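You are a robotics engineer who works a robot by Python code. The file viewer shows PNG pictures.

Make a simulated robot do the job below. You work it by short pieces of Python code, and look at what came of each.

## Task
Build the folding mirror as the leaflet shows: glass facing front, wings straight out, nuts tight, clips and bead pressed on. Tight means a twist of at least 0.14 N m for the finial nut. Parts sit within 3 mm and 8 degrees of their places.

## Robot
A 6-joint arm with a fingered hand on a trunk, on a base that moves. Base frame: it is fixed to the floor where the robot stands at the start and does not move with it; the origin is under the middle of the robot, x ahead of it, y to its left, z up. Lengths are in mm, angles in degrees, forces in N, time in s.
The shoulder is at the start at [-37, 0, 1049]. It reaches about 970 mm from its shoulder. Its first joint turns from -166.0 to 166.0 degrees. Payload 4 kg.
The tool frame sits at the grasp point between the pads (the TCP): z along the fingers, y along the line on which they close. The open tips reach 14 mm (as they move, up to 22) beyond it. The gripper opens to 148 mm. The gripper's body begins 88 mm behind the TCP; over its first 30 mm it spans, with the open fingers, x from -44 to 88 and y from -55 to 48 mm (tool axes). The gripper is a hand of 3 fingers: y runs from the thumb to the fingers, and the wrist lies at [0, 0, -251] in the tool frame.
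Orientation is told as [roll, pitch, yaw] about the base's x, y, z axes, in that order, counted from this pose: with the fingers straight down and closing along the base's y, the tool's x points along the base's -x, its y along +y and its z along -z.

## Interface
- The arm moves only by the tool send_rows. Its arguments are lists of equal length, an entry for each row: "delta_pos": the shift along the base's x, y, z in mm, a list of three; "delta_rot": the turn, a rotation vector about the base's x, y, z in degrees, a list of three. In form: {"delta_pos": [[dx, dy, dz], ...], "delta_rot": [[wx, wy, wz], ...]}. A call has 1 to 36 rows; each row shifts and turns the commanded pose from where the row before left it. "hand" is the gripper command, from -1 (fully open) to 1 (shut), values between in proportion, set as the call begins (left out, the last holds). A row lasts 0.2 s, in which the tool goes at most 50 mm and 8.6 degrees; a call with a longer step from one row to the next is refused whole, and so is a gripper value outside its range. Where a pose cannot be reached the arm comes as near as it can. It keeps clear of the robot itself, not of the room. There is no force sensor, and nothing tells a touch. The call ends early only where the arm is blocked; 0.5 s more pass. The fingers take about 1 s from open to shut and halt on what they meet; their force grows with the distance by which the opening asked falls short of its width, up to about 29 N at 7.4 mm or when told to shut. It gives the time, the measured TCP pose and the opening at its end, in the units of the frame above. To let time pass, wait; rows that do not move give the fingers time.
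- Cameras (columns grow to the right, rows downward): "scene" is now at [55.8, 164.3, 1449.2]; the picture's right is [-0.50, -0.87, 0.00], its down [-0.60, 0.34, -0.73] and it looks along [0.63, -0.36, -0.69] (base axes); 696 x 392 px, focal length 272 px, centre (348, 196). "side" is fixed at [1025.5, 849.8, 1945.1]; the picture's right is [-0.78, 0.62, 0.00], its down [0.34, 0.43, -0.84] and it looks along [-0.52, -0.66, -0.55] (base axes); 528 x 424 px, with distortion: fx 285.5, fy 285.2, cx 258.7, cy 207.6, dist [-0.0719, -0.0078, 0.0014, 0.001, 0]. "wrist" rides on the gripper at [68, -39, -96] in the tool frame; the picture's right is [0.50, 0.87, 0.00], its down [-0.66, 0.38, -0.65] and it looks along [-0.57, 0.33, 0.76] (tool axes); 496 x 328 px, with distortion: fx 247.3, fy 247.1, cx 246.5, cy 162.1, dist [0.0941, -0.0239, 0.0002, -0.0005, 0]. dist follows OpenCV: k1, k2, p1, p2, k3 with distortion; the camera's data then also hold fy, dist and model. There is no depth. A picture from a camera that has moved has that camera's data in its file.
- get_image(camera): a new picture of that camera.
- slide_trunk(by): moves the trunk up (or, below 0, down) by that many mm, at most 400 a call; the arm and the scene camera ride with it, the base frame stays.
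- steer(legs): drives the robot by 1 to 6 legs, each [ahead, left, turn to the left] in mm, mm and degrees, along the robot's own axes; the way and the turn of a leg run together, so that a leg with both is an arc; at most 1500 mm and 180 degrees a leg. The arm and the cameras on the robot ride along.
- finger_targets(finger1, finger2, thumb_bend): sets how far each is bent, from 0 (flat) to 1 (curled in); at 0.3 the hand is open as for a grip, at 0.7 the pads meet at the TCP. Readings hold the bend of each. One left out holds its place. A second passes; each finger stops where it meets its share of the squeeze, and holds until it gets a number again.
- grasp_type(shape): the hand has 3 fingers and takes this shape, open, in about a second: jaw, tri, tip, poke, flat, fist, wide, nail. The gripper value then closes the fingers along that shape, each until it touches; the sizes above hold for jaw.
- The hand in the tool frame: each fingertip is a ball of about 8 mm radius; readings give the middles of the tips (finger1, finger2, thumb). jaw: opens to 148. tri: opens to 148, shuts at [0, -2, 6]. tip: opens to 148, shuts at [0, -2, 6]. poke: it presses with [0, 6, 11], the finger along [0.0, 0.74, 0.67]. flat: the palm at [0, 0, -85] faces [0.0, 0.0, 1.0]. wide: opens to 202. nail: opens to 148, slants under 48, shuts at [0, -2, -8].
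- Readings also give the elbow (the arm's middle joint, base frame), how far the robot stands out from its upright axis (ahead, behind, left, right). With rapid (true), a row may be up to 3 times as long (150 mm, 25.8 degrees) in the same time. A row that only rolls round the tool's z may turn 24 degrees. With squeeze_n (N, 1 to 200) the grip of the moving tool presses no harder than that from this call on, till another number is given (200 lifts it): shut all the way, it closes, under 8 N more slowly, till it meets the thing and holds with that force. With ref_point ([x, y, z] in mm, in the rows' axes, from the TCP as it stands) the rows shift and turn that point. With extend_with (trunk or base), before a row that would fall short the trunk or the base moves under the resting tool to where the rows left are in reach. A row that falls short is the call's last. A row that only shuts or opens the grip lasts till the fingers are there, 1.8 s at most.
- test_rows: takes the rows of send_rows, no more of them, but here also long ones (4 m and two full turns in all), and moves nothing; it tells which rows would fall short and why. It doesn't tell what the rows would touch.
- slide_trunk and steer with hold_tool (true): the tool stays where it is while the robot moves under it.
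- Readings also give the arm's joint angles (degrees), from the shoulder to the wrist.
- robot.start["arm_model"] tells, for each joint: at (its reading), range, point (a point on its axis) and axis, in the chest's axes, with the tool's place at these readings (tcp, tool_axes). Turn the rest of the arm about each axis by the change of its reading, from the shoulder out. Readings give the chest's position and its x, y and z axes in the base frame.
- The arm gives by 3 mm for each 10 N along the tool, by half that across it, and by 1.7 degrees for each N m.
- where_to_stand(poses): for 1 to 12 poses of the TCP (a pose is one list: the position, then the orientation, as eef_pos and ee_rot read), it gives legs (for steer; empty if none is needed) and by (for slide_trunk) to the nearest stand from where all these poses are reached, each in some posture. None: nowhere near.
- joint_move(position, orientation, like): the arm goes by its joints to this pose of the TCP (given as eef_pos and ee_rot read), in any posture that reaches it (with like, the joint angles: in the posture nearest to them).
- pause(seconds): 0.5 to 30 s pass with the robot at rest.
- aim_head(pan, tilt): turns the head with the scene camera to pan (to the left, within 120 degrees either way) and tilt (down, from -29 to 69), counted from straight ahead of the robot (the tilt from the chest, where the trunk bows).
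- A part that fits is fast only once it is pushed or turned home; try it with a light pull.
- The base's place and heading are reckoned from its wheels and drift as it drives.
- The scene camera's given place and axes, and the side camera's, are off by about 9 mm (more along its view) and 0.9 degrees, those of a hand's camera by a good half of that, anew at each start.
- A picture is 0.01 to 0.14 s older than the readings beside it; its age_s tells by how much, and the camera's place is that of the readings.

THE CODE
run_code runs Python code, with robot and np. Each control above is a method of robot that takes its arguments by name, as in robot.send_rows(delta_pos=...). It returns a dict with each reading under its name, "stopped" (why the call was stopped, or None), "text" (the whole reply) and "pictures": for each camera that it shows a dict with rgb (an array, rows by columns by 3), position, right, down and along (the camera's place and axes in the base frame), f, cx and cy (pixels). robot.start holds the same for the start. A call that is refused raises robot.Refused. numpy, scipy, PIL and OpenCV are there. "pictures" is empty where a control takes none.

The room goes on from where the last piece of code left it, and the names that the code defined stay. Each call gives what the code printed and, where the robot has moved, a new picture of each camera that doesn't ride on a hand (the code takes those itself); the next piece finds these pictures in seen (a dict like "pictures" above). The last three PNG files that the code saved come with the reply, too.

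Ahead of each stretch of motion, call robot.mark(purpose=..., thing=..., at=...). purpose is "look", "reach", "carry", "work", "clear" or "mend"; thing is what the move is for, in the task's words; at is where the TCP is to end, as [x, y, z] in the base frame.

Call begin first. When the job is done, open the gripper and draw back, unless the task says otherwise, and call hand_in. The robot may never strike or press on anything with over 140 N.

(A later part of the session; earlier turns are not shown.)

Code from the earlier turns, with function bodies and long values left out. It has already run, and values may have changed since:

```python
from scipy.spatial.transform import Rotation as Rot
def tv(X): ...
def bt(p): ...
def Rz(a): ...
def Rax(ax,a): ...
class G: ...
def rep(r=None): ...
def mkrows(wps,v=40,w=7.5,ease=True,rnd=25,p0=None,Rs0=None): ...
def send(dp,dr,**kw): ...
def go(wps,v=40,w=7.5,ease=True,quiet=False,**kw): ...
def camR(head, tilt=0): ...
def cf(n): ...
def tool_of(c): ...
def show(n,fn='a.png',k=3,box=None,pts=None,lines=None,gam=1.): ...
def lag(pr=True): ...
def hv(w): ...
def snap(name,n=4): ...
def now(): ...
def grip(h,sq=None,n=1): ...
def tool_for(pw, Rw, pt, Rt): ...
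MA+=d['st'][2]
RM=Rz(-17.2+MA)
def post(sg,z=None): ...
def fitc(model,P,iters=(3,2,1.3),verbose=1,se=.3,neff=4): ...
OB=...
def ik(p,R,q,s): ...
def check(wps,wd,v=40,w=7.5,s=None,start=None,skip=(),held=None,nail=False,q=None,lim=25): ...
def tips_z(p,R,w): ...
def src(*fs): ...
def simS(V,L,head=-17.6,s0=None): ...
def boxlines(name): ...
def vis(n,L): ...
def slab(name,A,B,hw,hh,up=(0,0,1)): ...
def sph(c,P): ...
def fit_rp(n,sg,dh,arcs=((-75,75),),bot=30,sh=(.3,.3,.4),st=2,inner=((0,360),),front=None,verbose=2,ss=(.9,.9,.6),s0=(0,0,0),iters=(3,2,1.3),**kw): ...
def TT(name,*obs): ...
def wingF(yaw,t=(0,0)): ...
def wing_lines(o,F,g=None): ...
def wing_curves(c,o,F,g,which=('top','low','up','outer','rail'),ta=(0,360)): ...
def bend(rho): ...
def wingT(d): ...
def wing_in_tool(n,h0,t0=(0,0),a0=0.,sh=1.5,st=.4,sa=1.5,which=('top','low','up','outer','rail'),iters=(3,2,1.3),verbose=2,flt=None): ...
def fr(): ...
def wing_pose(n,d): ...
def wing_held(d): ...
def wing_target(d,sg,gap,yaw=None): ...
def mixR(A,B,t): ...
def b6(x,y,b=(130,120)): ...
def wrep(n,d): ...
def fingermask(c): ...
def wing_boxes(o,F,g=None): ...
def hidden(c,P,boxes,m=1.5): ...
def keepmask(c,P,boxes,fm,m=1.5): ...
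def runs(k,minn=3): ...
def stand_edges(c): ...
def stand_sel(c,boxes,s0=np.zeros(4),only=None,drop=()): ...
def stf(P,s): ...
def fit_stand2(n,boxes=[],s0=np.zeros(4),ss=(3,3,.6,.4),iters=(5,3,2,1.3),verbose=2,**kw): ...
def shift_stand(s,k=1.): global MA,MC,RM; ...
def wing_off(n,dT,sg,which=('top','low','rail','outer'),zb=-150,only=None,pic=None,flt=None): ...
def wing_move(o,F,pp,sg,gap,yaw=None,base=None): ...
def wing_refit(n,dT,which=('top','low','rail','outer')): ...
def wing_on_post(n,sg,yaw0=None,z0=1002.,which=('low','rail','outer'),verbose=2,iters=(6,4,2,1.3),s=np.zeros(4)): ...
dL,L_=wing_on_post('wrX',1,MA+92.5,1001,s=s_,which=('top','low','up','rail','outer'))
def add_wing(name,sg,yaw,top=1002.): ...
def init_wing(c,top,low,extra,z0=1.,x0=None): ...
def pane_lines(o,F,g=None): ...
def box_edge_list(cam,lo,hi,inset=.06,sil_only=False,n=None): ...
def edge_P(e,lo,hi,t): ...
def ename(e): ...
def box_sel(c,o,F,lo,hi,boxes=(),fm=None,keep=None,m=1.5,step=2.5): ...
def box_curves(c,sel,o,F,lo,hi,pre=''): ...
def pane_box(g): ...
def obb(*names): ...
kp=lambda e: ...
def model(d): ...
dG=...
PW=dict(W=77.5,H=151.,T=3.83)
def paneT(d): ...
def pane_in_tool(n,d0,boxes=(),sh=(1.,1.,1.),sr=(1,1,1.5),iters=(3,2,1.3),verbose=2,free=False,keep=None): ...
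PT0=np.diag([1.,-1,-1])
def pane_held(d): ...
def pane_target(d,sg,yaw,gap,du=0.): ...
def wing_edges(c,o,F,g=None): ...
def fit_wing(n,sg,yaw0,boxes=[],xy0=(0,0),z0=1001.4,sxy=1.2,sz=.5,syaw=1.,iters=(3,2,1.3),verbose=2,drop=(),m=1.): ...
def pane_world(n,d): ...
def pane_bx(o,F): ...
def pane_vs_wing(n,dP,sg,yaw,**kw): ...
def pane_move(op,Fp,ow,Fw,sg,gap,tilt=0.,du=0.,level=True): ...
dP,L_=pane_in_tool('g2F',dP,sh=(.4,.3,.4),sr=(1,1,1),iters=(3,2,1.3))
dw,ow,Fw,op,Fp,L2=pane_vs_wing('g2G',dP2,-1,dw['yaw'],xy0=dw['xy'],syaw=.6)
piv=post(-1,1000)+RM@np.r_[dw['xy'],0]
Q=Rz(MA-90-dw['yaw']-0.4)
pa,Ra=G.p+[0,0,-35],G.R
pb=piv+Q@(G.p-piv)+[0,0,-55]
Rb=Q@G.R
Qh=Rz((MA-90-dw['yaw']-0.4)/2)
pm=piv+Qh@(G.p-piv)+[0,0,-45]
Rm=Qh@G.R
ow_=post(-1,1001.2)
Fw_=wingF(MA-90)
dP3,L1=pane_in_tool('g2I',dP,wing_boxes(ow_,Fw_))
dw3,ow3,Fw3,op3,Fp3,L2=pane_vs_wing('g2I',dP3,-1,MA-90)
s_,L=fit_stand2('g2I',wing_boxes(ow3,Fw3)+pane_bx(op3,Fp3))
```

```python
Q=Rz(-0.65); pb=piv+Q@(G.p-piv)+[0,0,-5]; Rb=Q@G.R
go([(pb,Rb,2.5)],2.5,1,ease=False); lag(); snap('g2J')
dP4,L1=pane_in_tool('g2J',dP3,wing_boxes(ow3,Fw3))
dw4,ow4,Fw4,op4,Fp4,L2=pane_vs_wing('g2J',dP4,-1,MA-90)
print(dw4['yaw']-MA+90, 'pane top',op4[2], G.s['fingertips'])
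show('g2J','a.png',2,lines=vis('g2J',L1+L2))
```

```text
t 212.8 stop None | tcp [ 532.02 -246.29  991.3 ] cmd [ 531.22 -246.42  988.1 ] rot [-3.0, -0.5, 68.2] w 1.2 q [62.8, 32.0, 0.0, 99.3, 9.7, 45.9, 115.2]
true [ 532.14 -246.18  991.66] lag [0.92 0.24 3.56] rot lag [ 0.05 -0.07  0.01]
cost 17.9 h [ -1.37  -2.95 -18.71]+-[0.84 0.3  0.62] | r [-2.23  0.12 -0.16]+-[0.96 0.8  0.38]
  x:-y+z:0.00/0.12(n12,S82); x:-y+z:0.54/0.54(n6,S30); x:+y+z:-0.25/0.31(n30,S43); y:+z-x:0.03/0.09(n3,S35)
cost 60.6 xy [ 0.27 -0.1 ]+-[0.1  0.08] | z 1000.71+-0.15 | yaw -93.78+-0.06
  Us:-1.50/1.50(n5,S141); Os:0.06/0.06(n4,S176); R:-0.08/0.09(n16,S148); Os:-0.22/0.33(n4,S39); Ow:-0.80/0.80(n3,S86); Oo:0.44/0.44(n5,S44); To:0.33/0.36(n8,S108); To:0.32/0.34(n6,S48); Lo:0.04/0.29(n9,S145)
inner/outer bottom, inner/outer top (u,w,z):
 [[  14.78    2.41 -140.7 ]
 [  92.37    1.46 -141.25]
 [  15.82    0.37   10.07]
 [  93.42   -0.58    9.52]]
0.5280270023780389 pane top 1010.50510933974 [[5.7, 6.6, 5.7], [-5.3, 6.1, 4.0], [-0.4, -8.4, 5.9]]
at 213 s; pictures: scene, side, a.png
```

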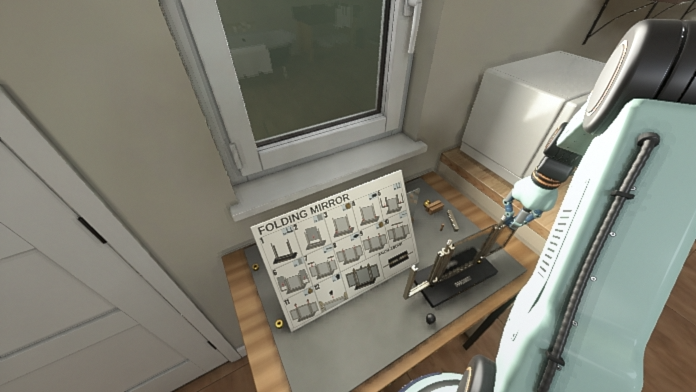

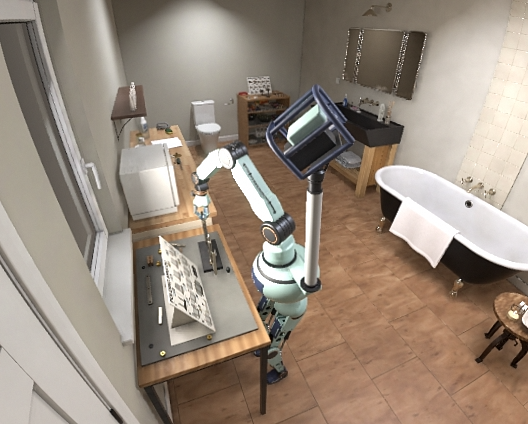

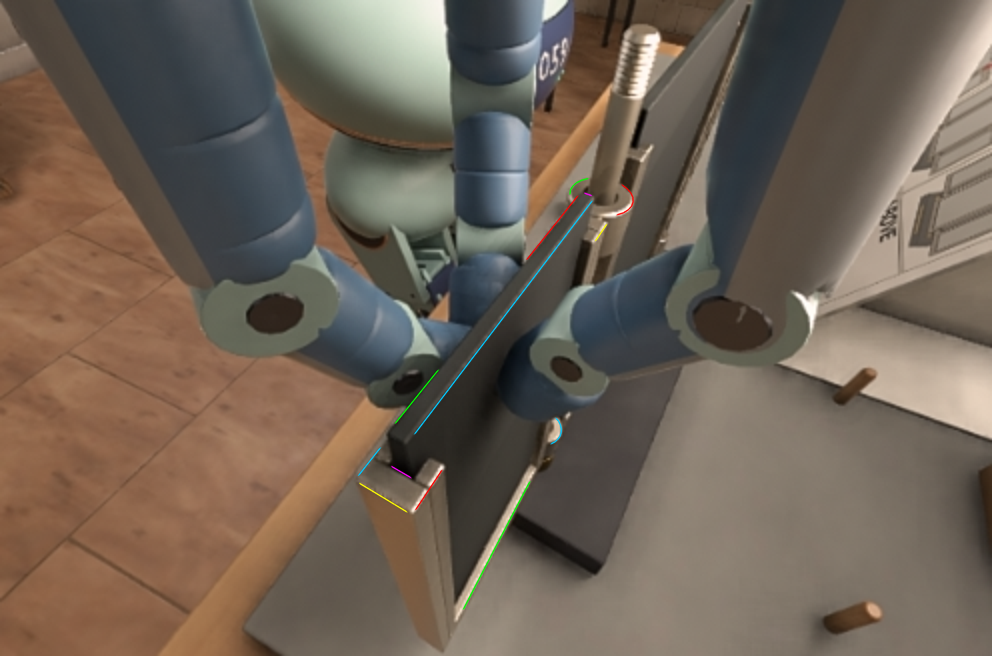

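```python
add_wing('wR',-1,dw4['yaw'],1011.)
print(dG); print({k:(tv(v[1]).round(0).tolist(),np.round(v[3],0).tolist()) for k,v in OB.items()})
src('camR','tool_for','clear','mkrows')
print([k for k in G.pics][-25:])
```

```text
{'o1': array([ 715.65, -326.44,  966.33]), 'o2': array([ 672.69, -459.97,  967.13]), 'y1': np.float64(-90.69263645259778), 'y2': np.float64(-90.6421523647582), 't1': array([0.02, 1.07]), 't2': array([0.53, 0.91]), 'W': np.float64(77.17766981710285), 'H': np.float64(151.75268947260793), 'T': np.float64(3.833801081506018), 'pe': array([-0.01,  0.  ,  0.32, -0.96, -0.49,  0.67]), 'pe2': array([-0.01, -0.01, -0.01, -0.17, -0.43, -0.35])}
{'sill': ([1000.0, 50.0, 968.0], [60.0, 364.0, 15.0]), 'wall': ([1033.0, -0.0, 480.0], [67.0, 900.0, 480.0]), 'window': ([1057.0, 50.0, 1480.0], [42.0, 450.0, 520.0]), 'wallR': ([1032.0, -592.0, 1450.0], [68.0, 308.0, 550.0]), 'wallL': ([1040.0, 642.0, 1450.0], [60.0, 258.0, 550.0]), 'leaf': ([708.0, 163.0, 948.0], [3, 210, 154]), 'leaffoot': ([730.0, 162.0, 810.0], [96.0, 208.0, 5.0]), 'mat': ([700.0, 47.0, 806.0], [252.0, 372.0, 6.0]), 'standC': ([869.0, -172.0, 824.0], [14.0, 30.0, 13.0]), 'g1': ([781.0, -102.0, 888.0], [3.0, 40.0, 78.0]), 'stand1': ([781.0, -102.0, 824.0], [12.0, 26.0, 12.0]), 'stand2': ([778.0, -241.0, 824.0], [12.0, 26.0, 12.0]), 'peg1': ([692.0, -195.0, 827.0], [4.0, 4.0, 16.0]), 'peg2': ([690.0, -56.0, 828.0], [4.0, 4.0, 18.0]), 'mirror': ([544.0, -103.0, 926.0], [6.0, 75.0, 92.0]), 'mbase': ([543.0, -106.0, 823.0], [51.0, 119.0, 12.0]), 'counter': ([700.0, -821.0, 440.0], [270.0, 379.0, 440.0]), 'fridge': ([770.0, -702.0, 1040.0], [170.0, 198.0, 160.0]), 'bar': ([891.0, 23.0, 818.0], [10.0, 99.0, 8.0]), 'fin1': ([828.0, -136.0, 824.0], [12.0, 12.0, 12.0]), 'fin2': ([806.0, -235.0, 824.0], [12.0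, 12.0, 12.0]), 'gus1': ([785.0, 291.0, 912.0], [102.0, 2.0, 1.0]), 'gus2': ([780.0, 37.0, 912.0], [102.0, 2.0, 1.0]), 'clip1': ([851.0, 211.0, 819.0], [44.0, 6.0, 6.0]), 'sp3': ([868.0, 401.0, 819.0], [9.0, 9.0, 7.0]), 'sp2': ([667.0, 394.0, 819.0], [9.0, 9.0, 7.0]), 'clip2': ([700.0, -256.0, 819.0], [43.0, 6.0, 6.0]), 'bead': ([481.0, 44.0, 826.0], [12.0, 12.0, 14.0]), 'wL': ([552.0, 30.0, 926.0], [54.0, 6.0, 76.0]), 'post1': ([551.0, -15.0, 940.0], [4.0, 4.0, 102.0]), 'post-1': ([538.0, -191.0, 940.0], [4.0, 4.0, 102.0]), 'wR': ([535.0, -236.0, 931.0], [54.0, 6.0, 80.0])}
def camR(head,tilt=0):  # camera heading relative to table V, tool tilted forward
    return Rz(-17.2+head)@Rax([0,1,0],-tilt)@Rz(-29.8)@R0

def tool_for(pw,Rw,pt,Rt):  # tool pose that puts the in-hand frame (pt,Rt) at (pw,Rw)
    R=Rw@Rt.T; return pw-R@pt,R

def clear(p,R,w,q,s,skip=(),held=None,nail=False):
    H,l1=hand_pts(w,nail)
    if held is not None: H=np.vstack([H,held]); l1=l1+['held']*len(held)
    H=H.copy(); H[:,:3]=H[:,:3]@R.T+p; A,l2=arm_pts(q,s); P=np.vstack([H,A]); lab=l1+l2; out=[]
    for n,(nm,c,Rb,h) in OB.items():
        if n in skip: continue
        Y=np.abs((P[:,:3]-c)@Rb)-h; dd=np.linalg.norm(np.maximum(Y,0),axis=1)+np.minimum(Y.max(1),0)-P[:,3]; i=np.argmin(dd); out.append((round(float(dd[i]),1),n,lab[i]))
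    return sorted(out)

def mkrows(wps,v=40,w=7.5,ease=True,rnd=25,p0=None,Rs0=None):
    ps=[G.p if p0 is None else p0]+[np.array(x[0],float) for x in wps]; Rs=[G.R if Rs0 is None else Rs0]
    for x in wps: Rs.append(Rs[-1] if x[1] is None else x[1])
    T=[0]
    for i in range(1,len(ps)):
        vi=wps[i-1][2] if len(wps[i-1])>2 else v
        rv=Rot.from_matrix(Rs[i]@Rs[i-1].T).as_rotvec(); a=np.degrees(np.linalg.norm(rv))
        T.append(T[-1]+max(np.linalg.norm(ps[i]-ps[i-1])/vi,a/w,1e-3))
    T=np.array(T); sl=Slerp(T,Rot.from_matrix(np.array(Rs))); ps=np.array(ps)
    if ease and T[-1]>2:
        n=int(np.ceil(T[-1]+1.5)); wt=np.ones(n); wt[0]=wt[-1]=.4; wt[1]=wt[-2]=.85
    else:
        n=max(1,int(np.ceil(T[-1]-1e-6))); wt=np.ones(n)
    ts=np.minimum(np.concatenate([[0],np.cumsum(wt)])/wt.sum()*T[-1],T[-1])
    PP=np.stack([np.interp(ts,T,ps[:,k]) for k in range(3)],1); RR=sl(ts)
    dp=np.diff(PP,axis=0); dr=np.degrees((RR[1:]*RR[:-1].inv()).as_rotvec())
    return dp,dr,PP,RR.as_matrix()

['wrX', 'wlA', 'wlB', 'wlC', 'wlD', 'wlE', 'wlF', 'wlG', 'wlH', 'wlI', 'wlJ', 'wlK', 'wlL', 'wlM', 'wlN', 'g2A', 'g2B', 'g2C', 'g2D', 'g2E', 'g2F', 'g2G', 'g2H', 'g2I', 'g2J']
at 213 s; pictures: none, as the robot has not moved
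```

```python
for n in ['g2A','g2B','g2C','g2D','g2E','g2F']:
    p_,R_=tool_of(n); print(n,tv(p_).round(1),G.pics[n]['s']['ee_rot'],G.pics[n]['s']['gripper_width'])
F1=wingF(dG['y1'],dG['t1']); o1=dG['o1']
def g1pose(o1,F1,dz,du=7.):
    return tool_for(o1+F1@[du,0,0],F1,np.array([0,-2.8,dz]),PT0)
pH,RH=g1pose(o1,F1,26); pG,RG=g1pose(o1,F1,-20)
print(tv(pH),tv(pG),Rot.from_matrix(RG@camR(119).T).as_rotvec(degrees=True))
wps=[(G.p+[0,0,30],G.R,14),(G.p+[0,0,58],G.R,22),(bt((640,-205,1060)),mixR(G.R,RH,.45)),(bt((760,-122,1030)),RH,30),(pH,RH,20)]
check(wps+[(pG,RG)],34,skip=())
```

```text
g2A [ 776.3 -240.6 1008.3] [0.1, -0.1, 72.4] 48.7
g2B [ 776.6 -241.6  946.5] [-0.1, 0.0, 72.3] 33.0
g2C [ 775.1 -240.3  982.7] [-0.2, 0.0, 72.4] 2.3
g2D [ 541.9 -246.7 1148.1] [-2.2, -0.3, 79.7] 1.2
g2E [ 540.7 -246.8 1134.7] [-2.8, -1.1, 79.7] 1.2
g2F [ 541.8 -248.  1133.9] [-2.8, -1.1, 79.7] 1.2
[ 777.76 -107.04  992.41] [ 776.94 -107.28  946.42] [0.02 1.07 0.11]
   wR:-0.7 finger@[531.0, -246.0, 988.0]; leaf:1.9 finger@[778.0, -107.0, 986.0]; g1:3.8 finger@[777.0, -107.0, 966.0]; post-1:6.6 finger@[559.0, -236.0, 1050.0]; mirror:23.8 finger@[531.0, -246.0, 988.0]
   q end [ 32.  44.   0.  81.   2.  52. 147.]
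at 213 s; pictures: none, as the robot has not moved
```

```python
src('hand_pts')
def g1pose(o1,F1,dz,du=7.,lean=0.):
    p,R=tool_for(o1+F1@[du,0,0],F1,np.array([0,-2.8,dz]),PT0)
    return p,Rax(F1[:,1],lean)@R
F1v=wingF(dG['y1'])
for du,lean,wd in [(7,0,34),(7,0,26),(7,3,30),(4,5,30),(7,5,30),(3,8,30),(0,8,30),(0,10,30)]:
    pH,RH=g1pose(o1,F1v,60,du,lean); pG,RG=g1pose(o1,F1v,-20,du,lean)
    print(du,lean,wd, (RG[:,2]@Rz(-17.2)).round(2)); q,_=ik(pH,RH,np.array(G.s['joint angles']),G.s)
    check([(pG,RG)],wd,start=(pH,RH),q=q,skip=('g1',),lim=20,v=10)
    d_=dict(h=(o1-pG)@RG,r=Rot.from_matrix(RG.T@F1v@PT0.T).as_rotvec(degrees=True))
    pa,Ra=pane_target(d_,1,MA+90,5); pb,Rb=pane_target(d_,1,MA+90,-141)
    check([(pb,Rb)],wd,start=(pa,Ra),q=q,skip=('wL',),lim=20,v=10)
```

```text
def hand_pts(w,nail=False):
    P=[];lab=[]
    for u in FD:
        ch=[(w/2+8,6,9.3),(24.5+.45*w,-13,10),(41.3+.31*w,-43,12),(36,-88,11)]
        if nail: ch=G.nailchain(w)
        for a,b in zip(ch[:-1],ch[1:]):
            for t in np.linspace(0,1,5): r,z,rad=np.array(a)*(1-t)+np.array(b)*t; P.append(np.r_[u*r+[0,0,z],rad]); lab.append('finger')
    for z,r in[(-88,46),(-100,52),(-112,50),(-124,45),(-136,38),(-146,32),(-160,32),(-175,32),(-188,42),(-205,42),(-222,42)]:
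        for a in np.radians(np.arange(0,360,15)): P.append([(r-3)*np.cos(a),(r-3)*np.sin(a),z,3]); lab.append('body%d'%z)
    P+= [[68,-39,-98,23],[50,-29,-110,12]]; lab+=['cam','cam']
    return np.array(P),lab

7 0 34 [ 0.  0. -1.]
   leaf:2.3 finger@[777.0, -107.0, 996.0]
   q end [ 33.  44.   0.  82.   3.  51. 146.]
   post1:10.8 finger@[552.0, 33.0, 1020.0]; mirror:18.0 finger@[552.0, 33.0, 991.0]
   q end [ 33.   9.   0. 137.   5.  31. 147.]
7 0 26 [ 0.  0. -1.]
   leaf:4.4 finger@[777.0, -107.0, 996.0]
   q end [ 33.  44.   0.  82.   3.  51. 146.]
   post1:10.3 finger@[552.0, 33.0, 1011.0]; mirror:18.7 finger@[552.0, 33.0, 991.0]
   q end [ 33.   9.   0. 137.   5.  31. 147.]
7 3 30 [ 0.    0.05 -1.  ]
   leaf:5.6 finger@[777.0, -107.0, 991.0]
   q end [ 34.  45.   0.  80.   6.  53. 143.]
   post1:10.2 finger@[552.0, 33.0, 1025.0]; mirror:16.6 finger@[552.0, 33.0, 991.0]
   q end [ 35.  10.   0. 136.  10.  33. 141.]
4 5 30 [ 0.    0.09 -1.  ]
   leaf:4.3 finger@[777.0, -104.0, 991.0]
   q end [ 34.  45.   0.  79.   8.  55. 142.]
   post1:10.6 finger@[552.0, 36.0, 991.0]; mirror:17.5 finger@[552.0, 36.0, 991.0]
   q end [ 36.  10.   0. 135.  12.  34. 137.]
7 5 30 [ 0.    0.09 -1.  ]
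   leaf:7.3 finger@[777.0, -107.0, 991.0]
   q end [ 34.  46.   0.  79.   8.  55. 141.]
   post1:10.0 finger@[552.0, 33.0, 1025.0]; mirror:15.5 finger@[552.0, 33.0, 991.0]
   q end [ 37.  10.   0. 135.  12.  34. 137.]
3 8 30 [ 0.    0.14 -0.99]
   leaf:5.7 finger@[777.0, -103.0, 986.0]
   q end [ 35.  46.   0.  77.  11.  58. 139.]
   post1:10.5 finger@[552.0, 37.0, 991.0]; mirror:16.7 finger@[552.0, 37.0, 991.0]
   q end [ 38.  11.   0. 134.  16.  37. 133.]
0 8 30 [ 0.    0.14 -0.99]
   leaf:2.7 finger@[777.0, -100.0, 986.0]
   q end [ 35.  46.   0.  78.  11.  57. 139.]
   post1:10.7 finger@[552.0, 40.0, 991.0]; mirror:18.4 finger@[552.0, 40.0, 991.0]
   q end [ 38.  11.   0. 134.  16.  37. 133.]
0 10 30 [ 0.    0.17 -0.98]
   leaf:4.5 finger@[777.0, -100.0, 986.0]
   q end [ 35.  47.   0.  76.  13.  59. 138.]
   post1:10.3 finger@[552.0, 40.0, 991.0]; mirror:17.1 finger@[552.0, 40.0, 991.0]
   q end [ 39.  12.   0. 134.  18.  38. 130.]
at 213 s; pictures: none, as the robot has not moved
```

```python
pH,RH=g1pose(o1,F1v,26,22,2); pG,RG=g1pose(o1,F1v,-20,6,2)
wps=[(G.p+[0,0,30],G.R,14),(G.p+[0,0,58]+bt((0,-4,0))-bt((0,0,0)),G.R,22),(bt((600,-238,1060)),mixR(G.R,RH,.25)),(bt((755,-140,1030)),RH,36),(pH,RH,20)]
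q=check(wps,30)
check([(pG,RG)],30,start=(pH,RH),q=q,v=10)
check([(pG+[0,0,30],RG),(pG+[0,0,120]+bt((0,-30,0))-bt((0,0,0)),RG)],4,start=(pG,RG),q=q,v=10,skip=('g1',))
```

```text
wR:-1.7 finger@[531.0, -246.0, 988.0]; g1:13.7 finger@[777.0, -122.0, 992.0]; post-1:14.5 finger@[531.0, -246.0, 988.0]; leaf:19.9 finger@[777.0, -122.0, 992.0]; mirror:24.3 finger@[531.0, -246.0, 988.0]
   q end [ 35.  42.   0.  77.   5.  59. 143.]
   g1:2.7 finger@[777.0, -114.0, 969.0]; leaf:10.9 finger@[777.0, -109.0, 956.0]
   q end [ 33.  44.   0.  81.   5.  52. 144.]
   leaf:9.6 body-100@[777.0, -106.0, 966.0]
   q end [ 36.  39.   0.  70.   5.  69. 143.]
at 213 s; pictures: none, as the robot has not moved
```

```python
robot.mark(purpose='clear',thing='wing glass',at=(G.p+[0,0,58]).round(0).tolist())
send([[0,0,2.5],[0,0,0],[0,0,0]],[[0,0,0]]*3,hand=hv(30)); rep(); snap('g2K')
show('g2K','a.png',2)
print(G.s['fingertips'])
```

```text
t 213.8 stop None | tcp [ 532.08 -246.48  990.8 ] cmd [ 531.22 -246.42  990.6 ] rot [-3.0, -0.6, 68.0] w 31.7 q [62.8, 32.0, 0.0, 99.4, 9.7, 45.9, 115.2]
[[19.1, 12.5, 5.0], [-17.6, 11.3, 5.6], [0.2, -24.4, 6.6]]
at 214 s; pictures: scene, side, a.png
```

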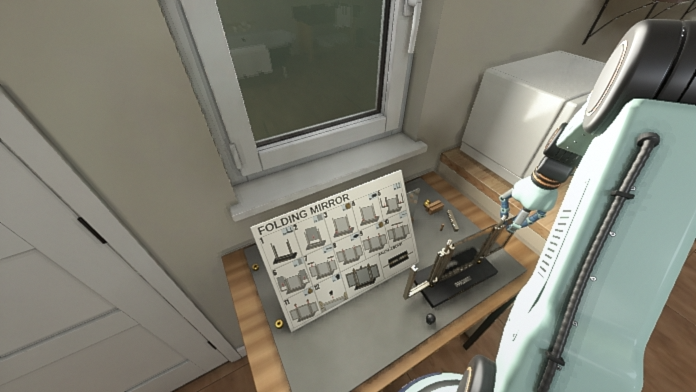

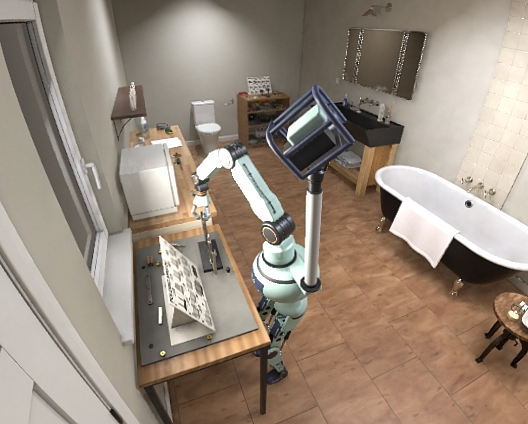

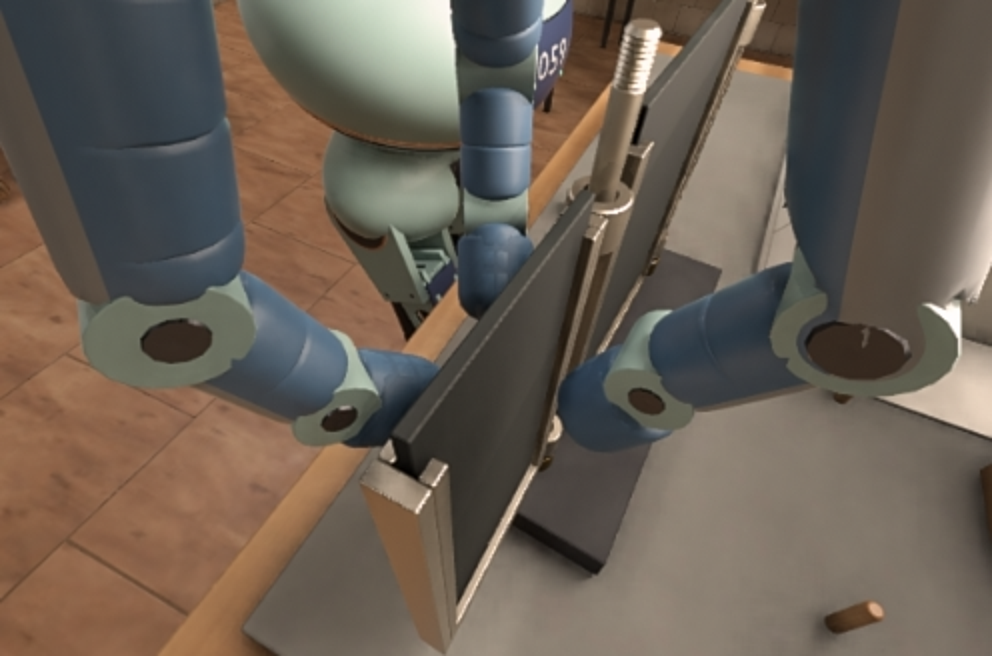

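```python
wps=[(G.p+[0,0,30],G.R,16),(G.p+[0,0,58]+bt((0,-4,0))-bt((0,0,0)),G.R,22),(bt((600,-238,1060)),mixR(G.R,RH,.25)),(bt((755,-140,1030)),RH,36),(pH,RH,20)]
robot.mark(purpose='reach',thing='wing glass',at=pG.round(0).tolist())
go(wps,36); snap('g1A')
def fit_pane_w(n,o0,yaw0,t0,boxes=(),verbose=2,so=(2,2,1),iters=(5,3,2,1.3)):
    c=cf(n); lo,hi=pane_box(PW); fm=fingermask(c)
    sel=box_sel(c,o0,wingF(yaw0,t0),lo,hi,list(boxes),keep=None)
    def model(d): return box_curves(c,sel,d['o'],wingF(d['yaw'],d['t']),lo,hi),np.zeros(1)
    d,cv=fitc(model,dict(o=(o0,np.array(so,float)),yaw=(yaw0,1.),t=(np.array(t0,float),.7)),iters=iters,verbose=verbose); return d,[x[1] for x in cv]
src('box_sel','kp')
show('g1A','a.png',2,lines=vis('g1A',pane_lines(o1,F1)))
```

```text
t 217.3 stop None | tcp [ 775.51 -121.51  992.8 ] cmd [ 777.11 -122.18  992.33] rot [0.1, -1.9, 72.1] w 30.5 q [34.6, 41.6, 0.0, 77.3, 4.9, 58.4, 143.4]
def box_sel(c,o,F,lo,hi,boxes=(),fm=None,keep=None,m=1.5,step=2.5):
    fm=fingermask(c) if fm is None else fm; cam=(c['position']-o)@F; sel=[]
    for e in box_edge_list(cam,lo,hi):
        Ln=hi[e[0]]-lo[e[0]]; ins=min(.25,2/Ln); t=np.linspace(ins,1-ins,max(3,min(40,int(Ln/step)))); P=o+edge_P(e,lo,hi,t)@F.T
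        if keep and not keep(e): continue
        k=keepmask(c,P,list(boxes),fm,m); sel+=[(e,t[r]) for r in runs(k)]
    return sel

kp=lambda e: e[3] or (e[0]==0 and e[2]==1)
at 217 s; pictures: scene, side, a.png
```

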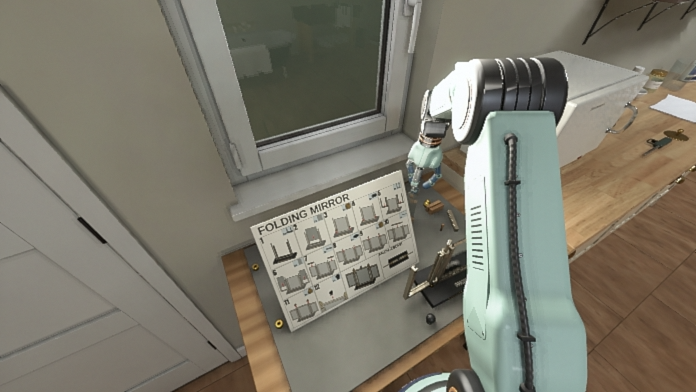

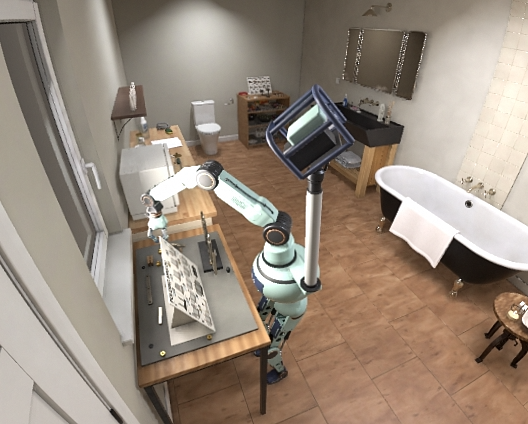

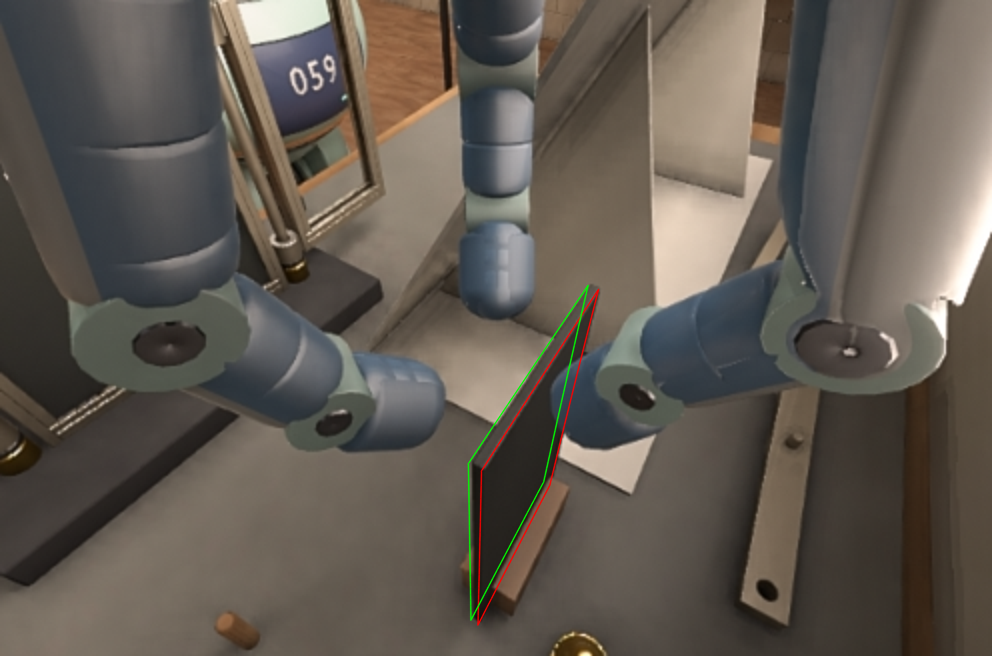

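```python
def fit_pane_w(n,o0,yaw0,t0,boxes=(),verbose=2,so=(2,2,.7),iters=(4,3,2,1.3)):
    c=cf(n); lo,hi=pane_box(PW)
    sel=box_sel(c,o0,wingF(yaw0,t0),lo,hi,list(boxes),keep=kp)
    def model(d): return box_curves(c,sel,d['o'],wingF(d['yaw'],d['t']),lo,hi),np.zeros(1)
    d,cv=fitc(model,dict(o=(o0,np.array(so,float)),yaw=(yaw0,1.),t=(np.array(t0,float),.7)),iters=iters,verbose=verbose); return d,[x[1] for x in cv]
d1,L=fit_pane_w('g1A',o1,dG['y1'],dG['t1'],[(OB['stand1'][1],OB['stand1'][2],OB['stand1'][3]+3)])
print(tv(d1['o']))
pG,RG=g1pose(d1['o'],wingF(d1['yaw']),-20,6,2); pG=pG+wingF(d1['yaw'],d1['t'])@[0,0,-20]-[0,0,-20]
print(tv(pG)); lag()
pt,_=now(); off=G.p-pt; print(off)
go([(pG+[0,0,14]+(G.p-pG)*[.3,.3,0],RG,12),(pG,RG,8)],12); lag(); snap('g1B')
pT,RT=tool_of('g1B'); dP=dict(h=(d1['o']-pT)@RT,r=Rot.from_matrix(RT.T@wingF(d1['yaw'],d1['t'])@PT0.T).as_rotvec(degrees=True)); print(dP)
dP,L=pane_in_tool('g1B',dP,[(OB['stand1'][1],OB['stand1'][2],OB['stand1'][3]+3)],sh=(1,1,.5)); show('g1B','a.png',2,lines=vis('g1B',L))
```

```text
cost 9.0 o [ 716.39 -325.68  966.5 ]+-[0.07 0.41 0.32] | yaw -90.64+-0.1 | t [0.15 1.03]+-[0.15 0.06]
  x:-y+z:-0.05/0.12(n31,S53); x:+y-z:-0.13/0.15(n3,S23); x:+y+z:0.09/0.09(n31,S63); y:-z+x:-0.07/0.07(n3,S60); y:+z-x:0.01/0.04(n3,S33); z:-x+y:0.00/0.10(n13,S70); z:-x+y:0.03/0.10(n9,S65); z:+x-y:-0.19/0.19(n40,S53)
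[780.66 -99.28 966.5 ]
[ 777.44 -105.3   946.5 ]
true [ 776.09 -121.77  993.25] lag [-1.02  0.4   0.92] rot lag [-0.14  0.07 -0.01]
[ 0.86 -0.69 -0.92]
t 218.9 stop None | tcp [ 776.7  -106.07  946.3 ] cmd [ 777.44 -105.3   946.5 ] rot [0.1, -1.9, 72.1] w 30.5 q [33.1, 44.0, 0.0, 81.2, 5.2, 52.0, 144.4]
true [ 776.72 -105.91  947.26] lag [-0.72 -0.61  0.76] rot lag [-0.11  0.04 -0.08]
{'h': array([ -7.31,  -3.84, -19.01]), 'r': array([-0.98,  2.07, -0.06])}
cost 11.4 h [ -5.98  -3.94 -18.84]+-[0.19 0.07 0.14] | r [-1.05  1.96 -0.1 ]+-[0.04 0.09 0.07]
  x:-y+z:0.03/0.04(n13,S43); x:-y+z:-0.16/0.16(n4,S40); x:-y+z:0.04/0.04(n6,S108); x:+y-z:-0.07/0.07(n3,S21); x:+y+z:0.15/0.15(n31,S62); y:-z+x:-0.09/0.09(n3,S56); y:+z-x:0.07/0.12(n3,S27); z:-x+y:-0.03/0.05(n8,S73); z:-x+y:0.09/0.09(n19,S84); z:+x-y:-0.13/0.20(n40,S46)
at 219 s; pictures: scene, side, a.png
```

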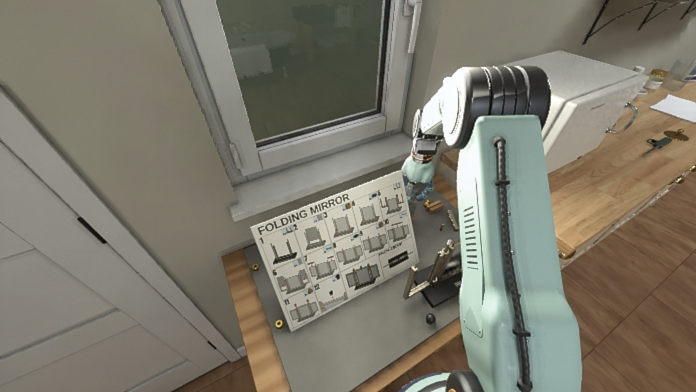

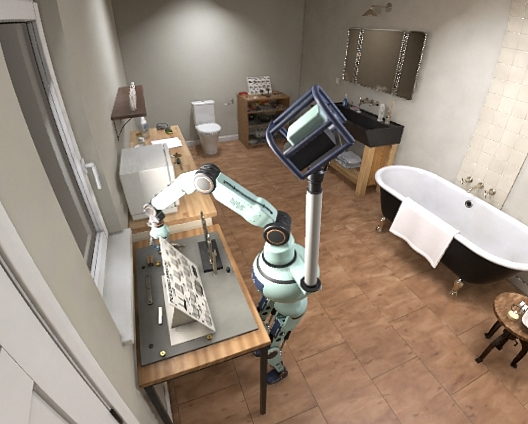

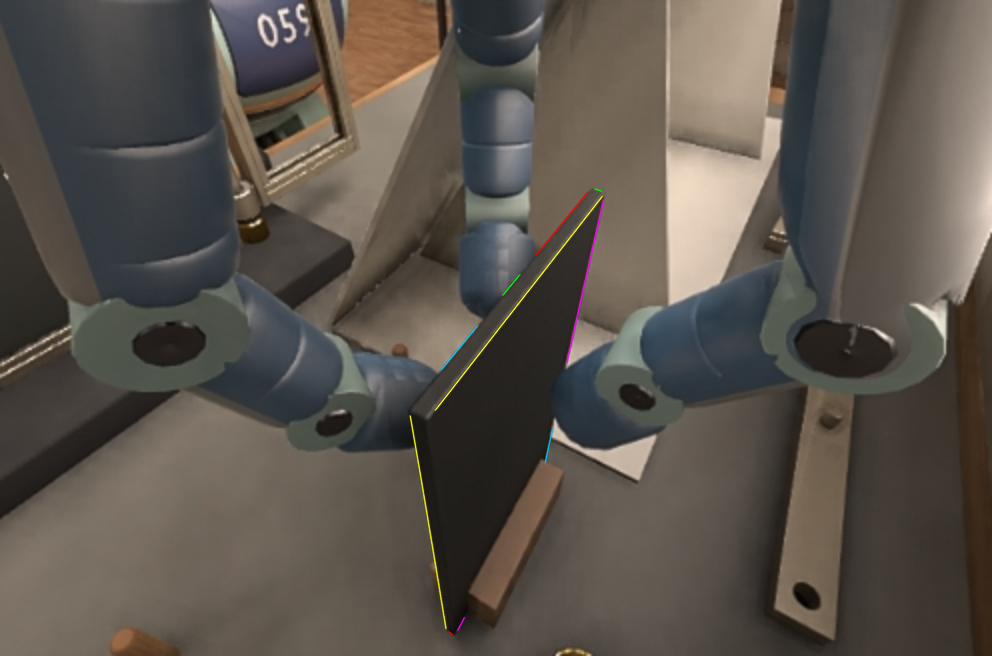

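```python
send([G.R@[0,-1.3,0],[0,0,0]],[[0,0,0]]*2,hand=1,squeeze_n=18); grip(1,18)
robot.mark(purpose='carry',thing='wing glass',at=pane_target(dP,1,dL['yaw'],14)[0].round(0).tolist())
go([(G.p+[0,0,35]+bt((0,-1,0))-bt((0,0,0)),None,10)],10); snap('g1C'); print(G.s['fingertips'])
dP,L=pane_in_tool('g1C',dict(h=np.array([-6,-3,-18.9]),r=np.array([-2.3,1.96,0])),[],sh=(1,1,.7),sr=(1.5,1,1.5),iters=(5,3,2,1.3)); show('g1C','a.png',2,lines=vis('g1C',L))
```

```text
t 220.6 stop None | tcp [ 776.76 -106.26  947.  ] cmd [ 778.74 -105.32  946.5 ] rot [0.1, -1.9, 72.1] w 5.9 q [33.1, 44.1, 0.0, 80.9, 5.2, 52.2, 144.4]
[[6.4, 4.5, 6.0], [-9.1, 5.9, 4.8], [-0.2, -12.2, 6.0]] [0.7, 0.69, 0.68]
t 222.2 stop None | tcp [ 777.7  -106.59  981.3 ] cmd [ 778.74 -106.32  981.5 ] rot [0.1, -1.9, 72.1] w 6.2 q [33.3, 41.3, 0.0, 79.8, 5.0, 56.1, 144.6]
[[3.8, 4.3, 4.9], [-6.4, 4.5, 4.2], [0.6, -10.6, 5.1]]
cost 38.5 h [ -7.11  -4.31 -20.06]+-[0.2  0.08 0.16] | r [-1.88  2.83  0.19]+-[0.05 0.08 0.08]
  x:-y+z:0.10/0.12(n18,S45); x:-y+z:0.18/0.38(n6,S40); x:+y-z:-0.01/0.11(n29,S20); x:+y+z:-1.09/1.09(n25,S44); y:-z+x:-0.04/0.04(n3,S53); y:+z-x:0.08/0.08(n2,S14); z:-x+y:-0.01/0.08(n10,S186); z:-x+y:0.96/0.96(n2,S54); z:-x+y:-0.12/0.15(n9,S55); z:+x-y:-0.08/0.11(n40,S57)
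at 222 s; pictures: scene, side, a.png
```

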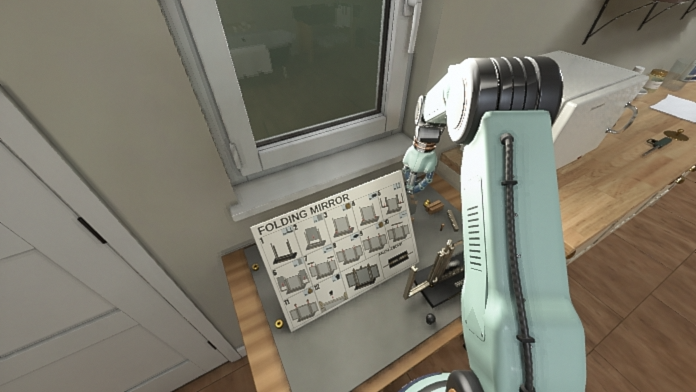

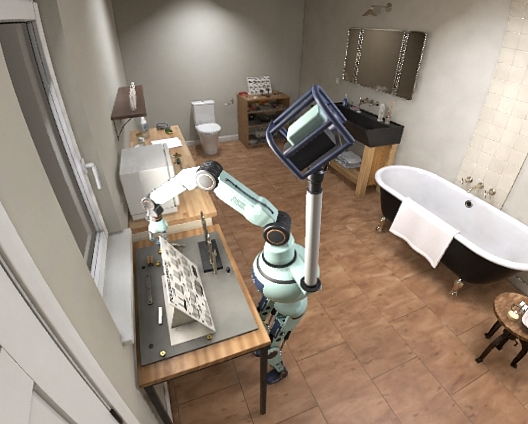

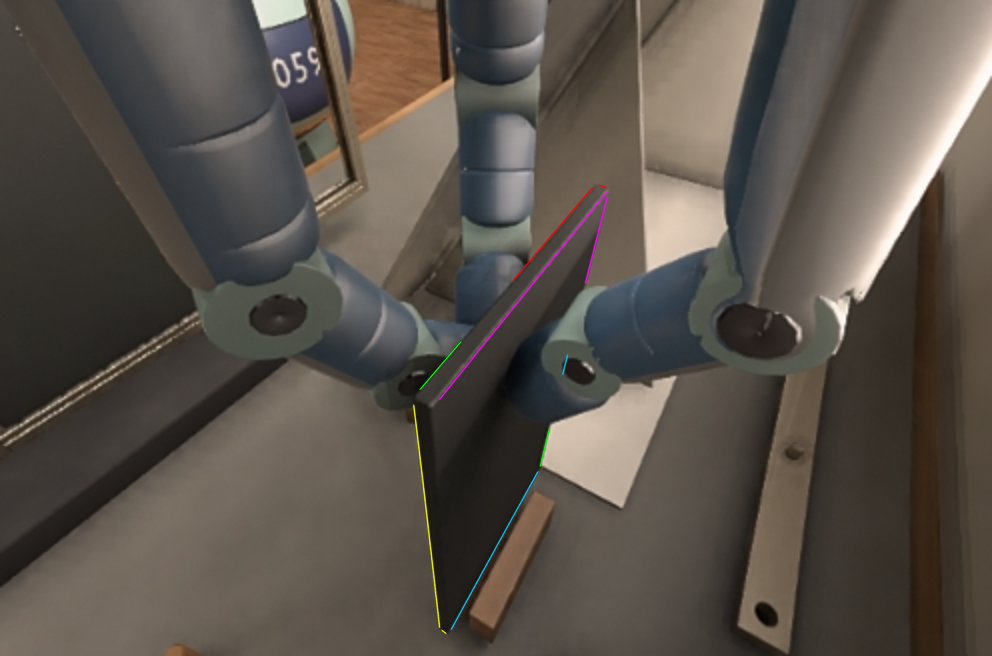

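```python
OB.pop('g1',None)
pa,Ra=pane_target(dP,1,dL['yaw'],14); print(tv(pa))
T_=lambda v: bt(v)-bt((0,0,0))
wps=[(G.p+T_((-10,-14,50)),G.R,20),(bt((700,-125,1125)),mixR(G.R,Ra,.3)),(bt((635,-60,1160)),mixR(G.R,Ra,.6)),(bt((600,30,1165)),Ra),(pa+T_((14,7,14)),Ra,25),(pa+T_((0,2,7)),Ra,12),(pa,Ra,8)]
check(wps,4,held=pane_held(dP),lim=30)
dp,dr,PP,RR=mkrows(wps,36); print(len(dp)); print(robot.test_rows(delta_pos=dp.tolist(),delta_rot=dr.tolist())['text'][:400])
```

```text
[ 548.41   33.78 1145.77]
   leaf:9.7 body-100@[779.0, -106.0, 981.0]; post1:11.8 held@[548.0, 34.0, 1146.0]; wL:13.5 held@[548.0, 34.0, 1146.0]; stand1:15.8 held@[779.0, -106.0, 981.0]; mirror:28.8 held@[548.0, 34.0, 1146.0]
   q end [ 38.  -8.   0. 125.   7.  60. 140.]
17
every row is in reach
fingertips at the last pose, as now bent (base frame): [[528.0, -132.0, 1141.0], [531.0, -123.0, 1142.0], [543.0, -133.0, 1141.0]]
at 222 s; pictures: scene, side
```

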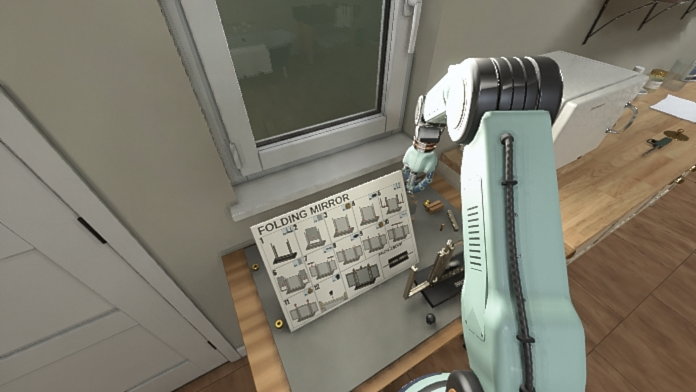

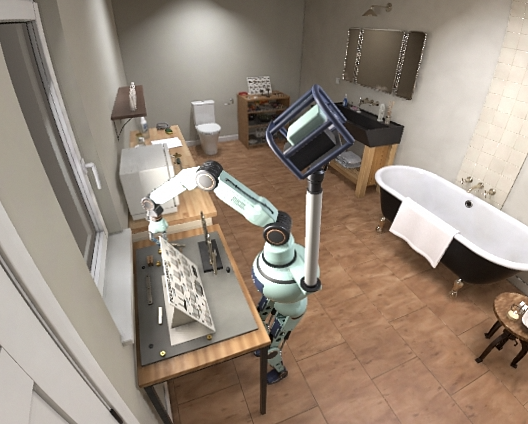

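```python
go(wps,32); lag(); snap('g1D'); print(G.s['fingertips'])
ow_=post(1,1001.2); Fw_=wingF(dL['yaw'])
dP,L1=pane_in_tool('g1D',dP,[],iters=(4,3,2,1.3))
dl,ow,Fw,op,Fp,L2=pane_vs_wing('g1D',dP,1,dL['yaw'],iters=(5,3,2,1.3),syaw=2.)
show('g1D','a.png',3,lines=vis('g1D',L1+L2))
```

```text
t 226.2 stop None | tcp [ 547.83   33.39 1145.5 ] cmd [ 548.41   33.78 1145.77] rot [-2.1, -2.7, 71.7] w 6.2 q [37.8, -8.6, 0.0, 125.6, 7.3, 59.7, 139.7]
true [ 547.63   33.62 1145.06] lag [-0.78 -0.16 -0.71] rot lag [-0.1  -0.16 -0.01]
[[3.8, 4.3, 4.9], [-6.4, 4.5, 4.2], [0.6, -10.6, 5.1]]
cost 29.9 h [ -8.11  -4.06 -19.67]+-[0.27 0.11 0.16] | r [-2.03  3.61  0.78]+-[0.05 0.11 0.09]
  x:-y+z:0.48/0.48(n14,S50); x:+y-z:0.07/0.10(n26,S40); x:+y+z:-0.49/0.50(n31,S38); y:-z+x:-0.01/0.01(n3,S166); y:+z-x:0.01/0.14(n3,S24); z:-x+y:0.16/0.16(n10,S75); z:-x+y:1.01/1.01(n2,S55); z:-x+y:-0.10/0.13(n9,S27); z:+x-y:-0.13/0.18(n38,S101)
cost 17.8 xy [-0.08  0.21]+-[0.18 0.12] | z 1000.93+-0.44 | yaw 88.88+-0.15
  Us:-0.07/0.11(n3,S95); R:0.18/0.18(n12,S121); Os:-0.04/0.26(n5,S75); Ue:0.40/0.40(n3,S115); Oe:-0.39/0.39(n3,S124); R:-0.11/0.11(n10,S116); Uw:-0.01/0.01(n3,S114)
inner/outer bottom, inner/outer top (u,w,z):
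 [[ 14.46   1.37  14.1 ]
 [ 92.04   0.19  12.94]
 [ 16.72   1.35 164.87]
 [ 94.3    0.17 163.71]]
at 226 s; pictures: scene, side, a.png
```

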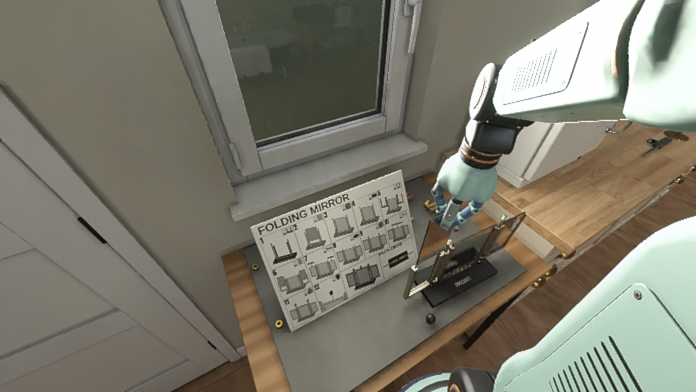

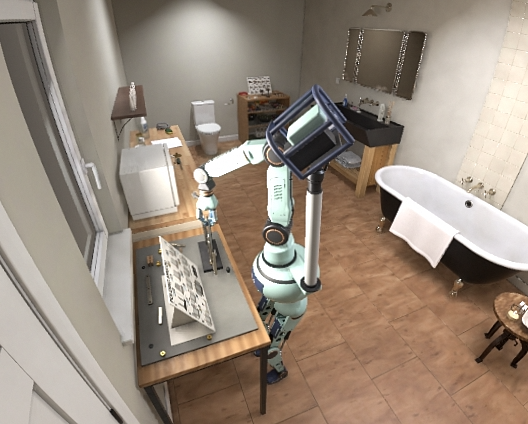

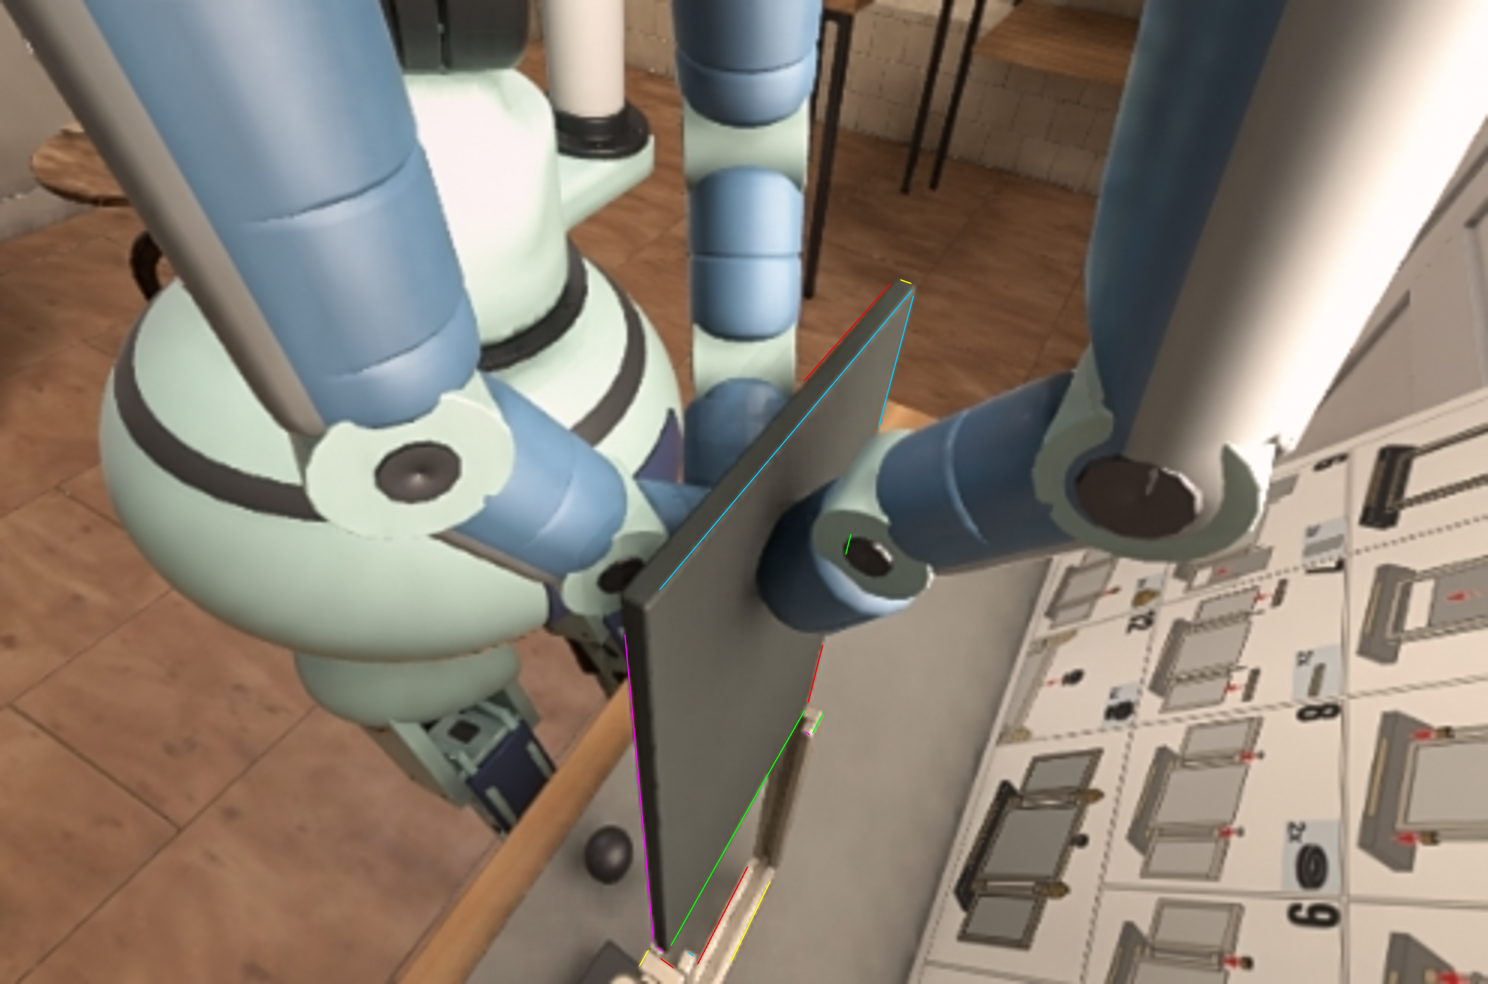

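```python
def pane_step(n):
    global dP,dl,ow,Fw,op,Fp
    lag(); snap(n); dP,L1=pane_in_tool(n,dP,[],iters=(3,2,1.3),keep=lambda e:e[3])
    dl,ow,Fw,op,Fp,L2=pane_vs_wing(n,dP,1,dl['yaw'],xy0=dl['xy'],iters=(3,2,1.3)); show(n,'a.png',3,lines=vis(n,L1+L2)); show(n,'b.png',6,box=(190,200,320,328))
p,R=pane_move(op,Fp,ow,Fw,1,3.0); print(tv(p),Rot.from_matrix(R@G.R.T).as_rotvec(degrees=True))
go([(p+[0,0,5],R,6),(p,R,5)],6,3,ease=False); pane_step('g1E')
```

```text
[ 549.26   33.35 1135.17] [ 0.81 -0.27  0.87]
t 227.0 stop None | tcp [ 548.16   32.66 1135.4 ] cmd [ 549.26   33.35 1135.17] rot [-1.7, -3.5, 72.6] w 6.1 q [38.0, -7.3, 0.0, 126.2, 7.9, 58.5, 138.0]
true [ 548.01   32.94 1135.02] lag [-1.25 -0.41 -0.15] rot lag [-0.24  0.18  0.12]
cost 27.4 h [ -7.86  -4.39 -19.91]+-[0.45 0.19 0.22] | r [-2.    4.03  0.52]+-[0.07 0.18 0.16]
  x:-y+z:-0.00/0.10(n14,S46); x:+y-z:-0.24/0.37(n28,S41); y:-z+x:-0.09/0.09(n3,S111); y:+z-x:0.07/0.19(n3,S16); z:-x+y:-0.07/0.12(n11,S76); z:-x+y:0.26/0.44(n3,S39); z:-x+y:-0.03/0.04(n9,S36); z:+x-y:-0.51/0.61(n38,S102)
cost 12.1 xy [-0.81 -0.11]+-[0.21 0.15] | z 1000.98+-0.4 | yaw 88.78+-0.17
  Us:-0.31/0.31(n3,S77); R:0.32/0.32(n12,S121); Os:-0.19/0.19(n5,S81); Ue:0.10/0.10(n3,S111); Oe:-0.14/0.14(n3,S127); R:0.13/0.13(n10,S121)
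inner/outer bottom, inner/outer top (u,w,z):
 [[ 14.37  -0.19   4.1 ]
 [ 91.96   0.47   3.33]
 [ 15.88  -0.96 154.89]
 [ 93.47  -0.3  154.11]]
at 227 s; pictures: scene, side, a.png, b.png
```

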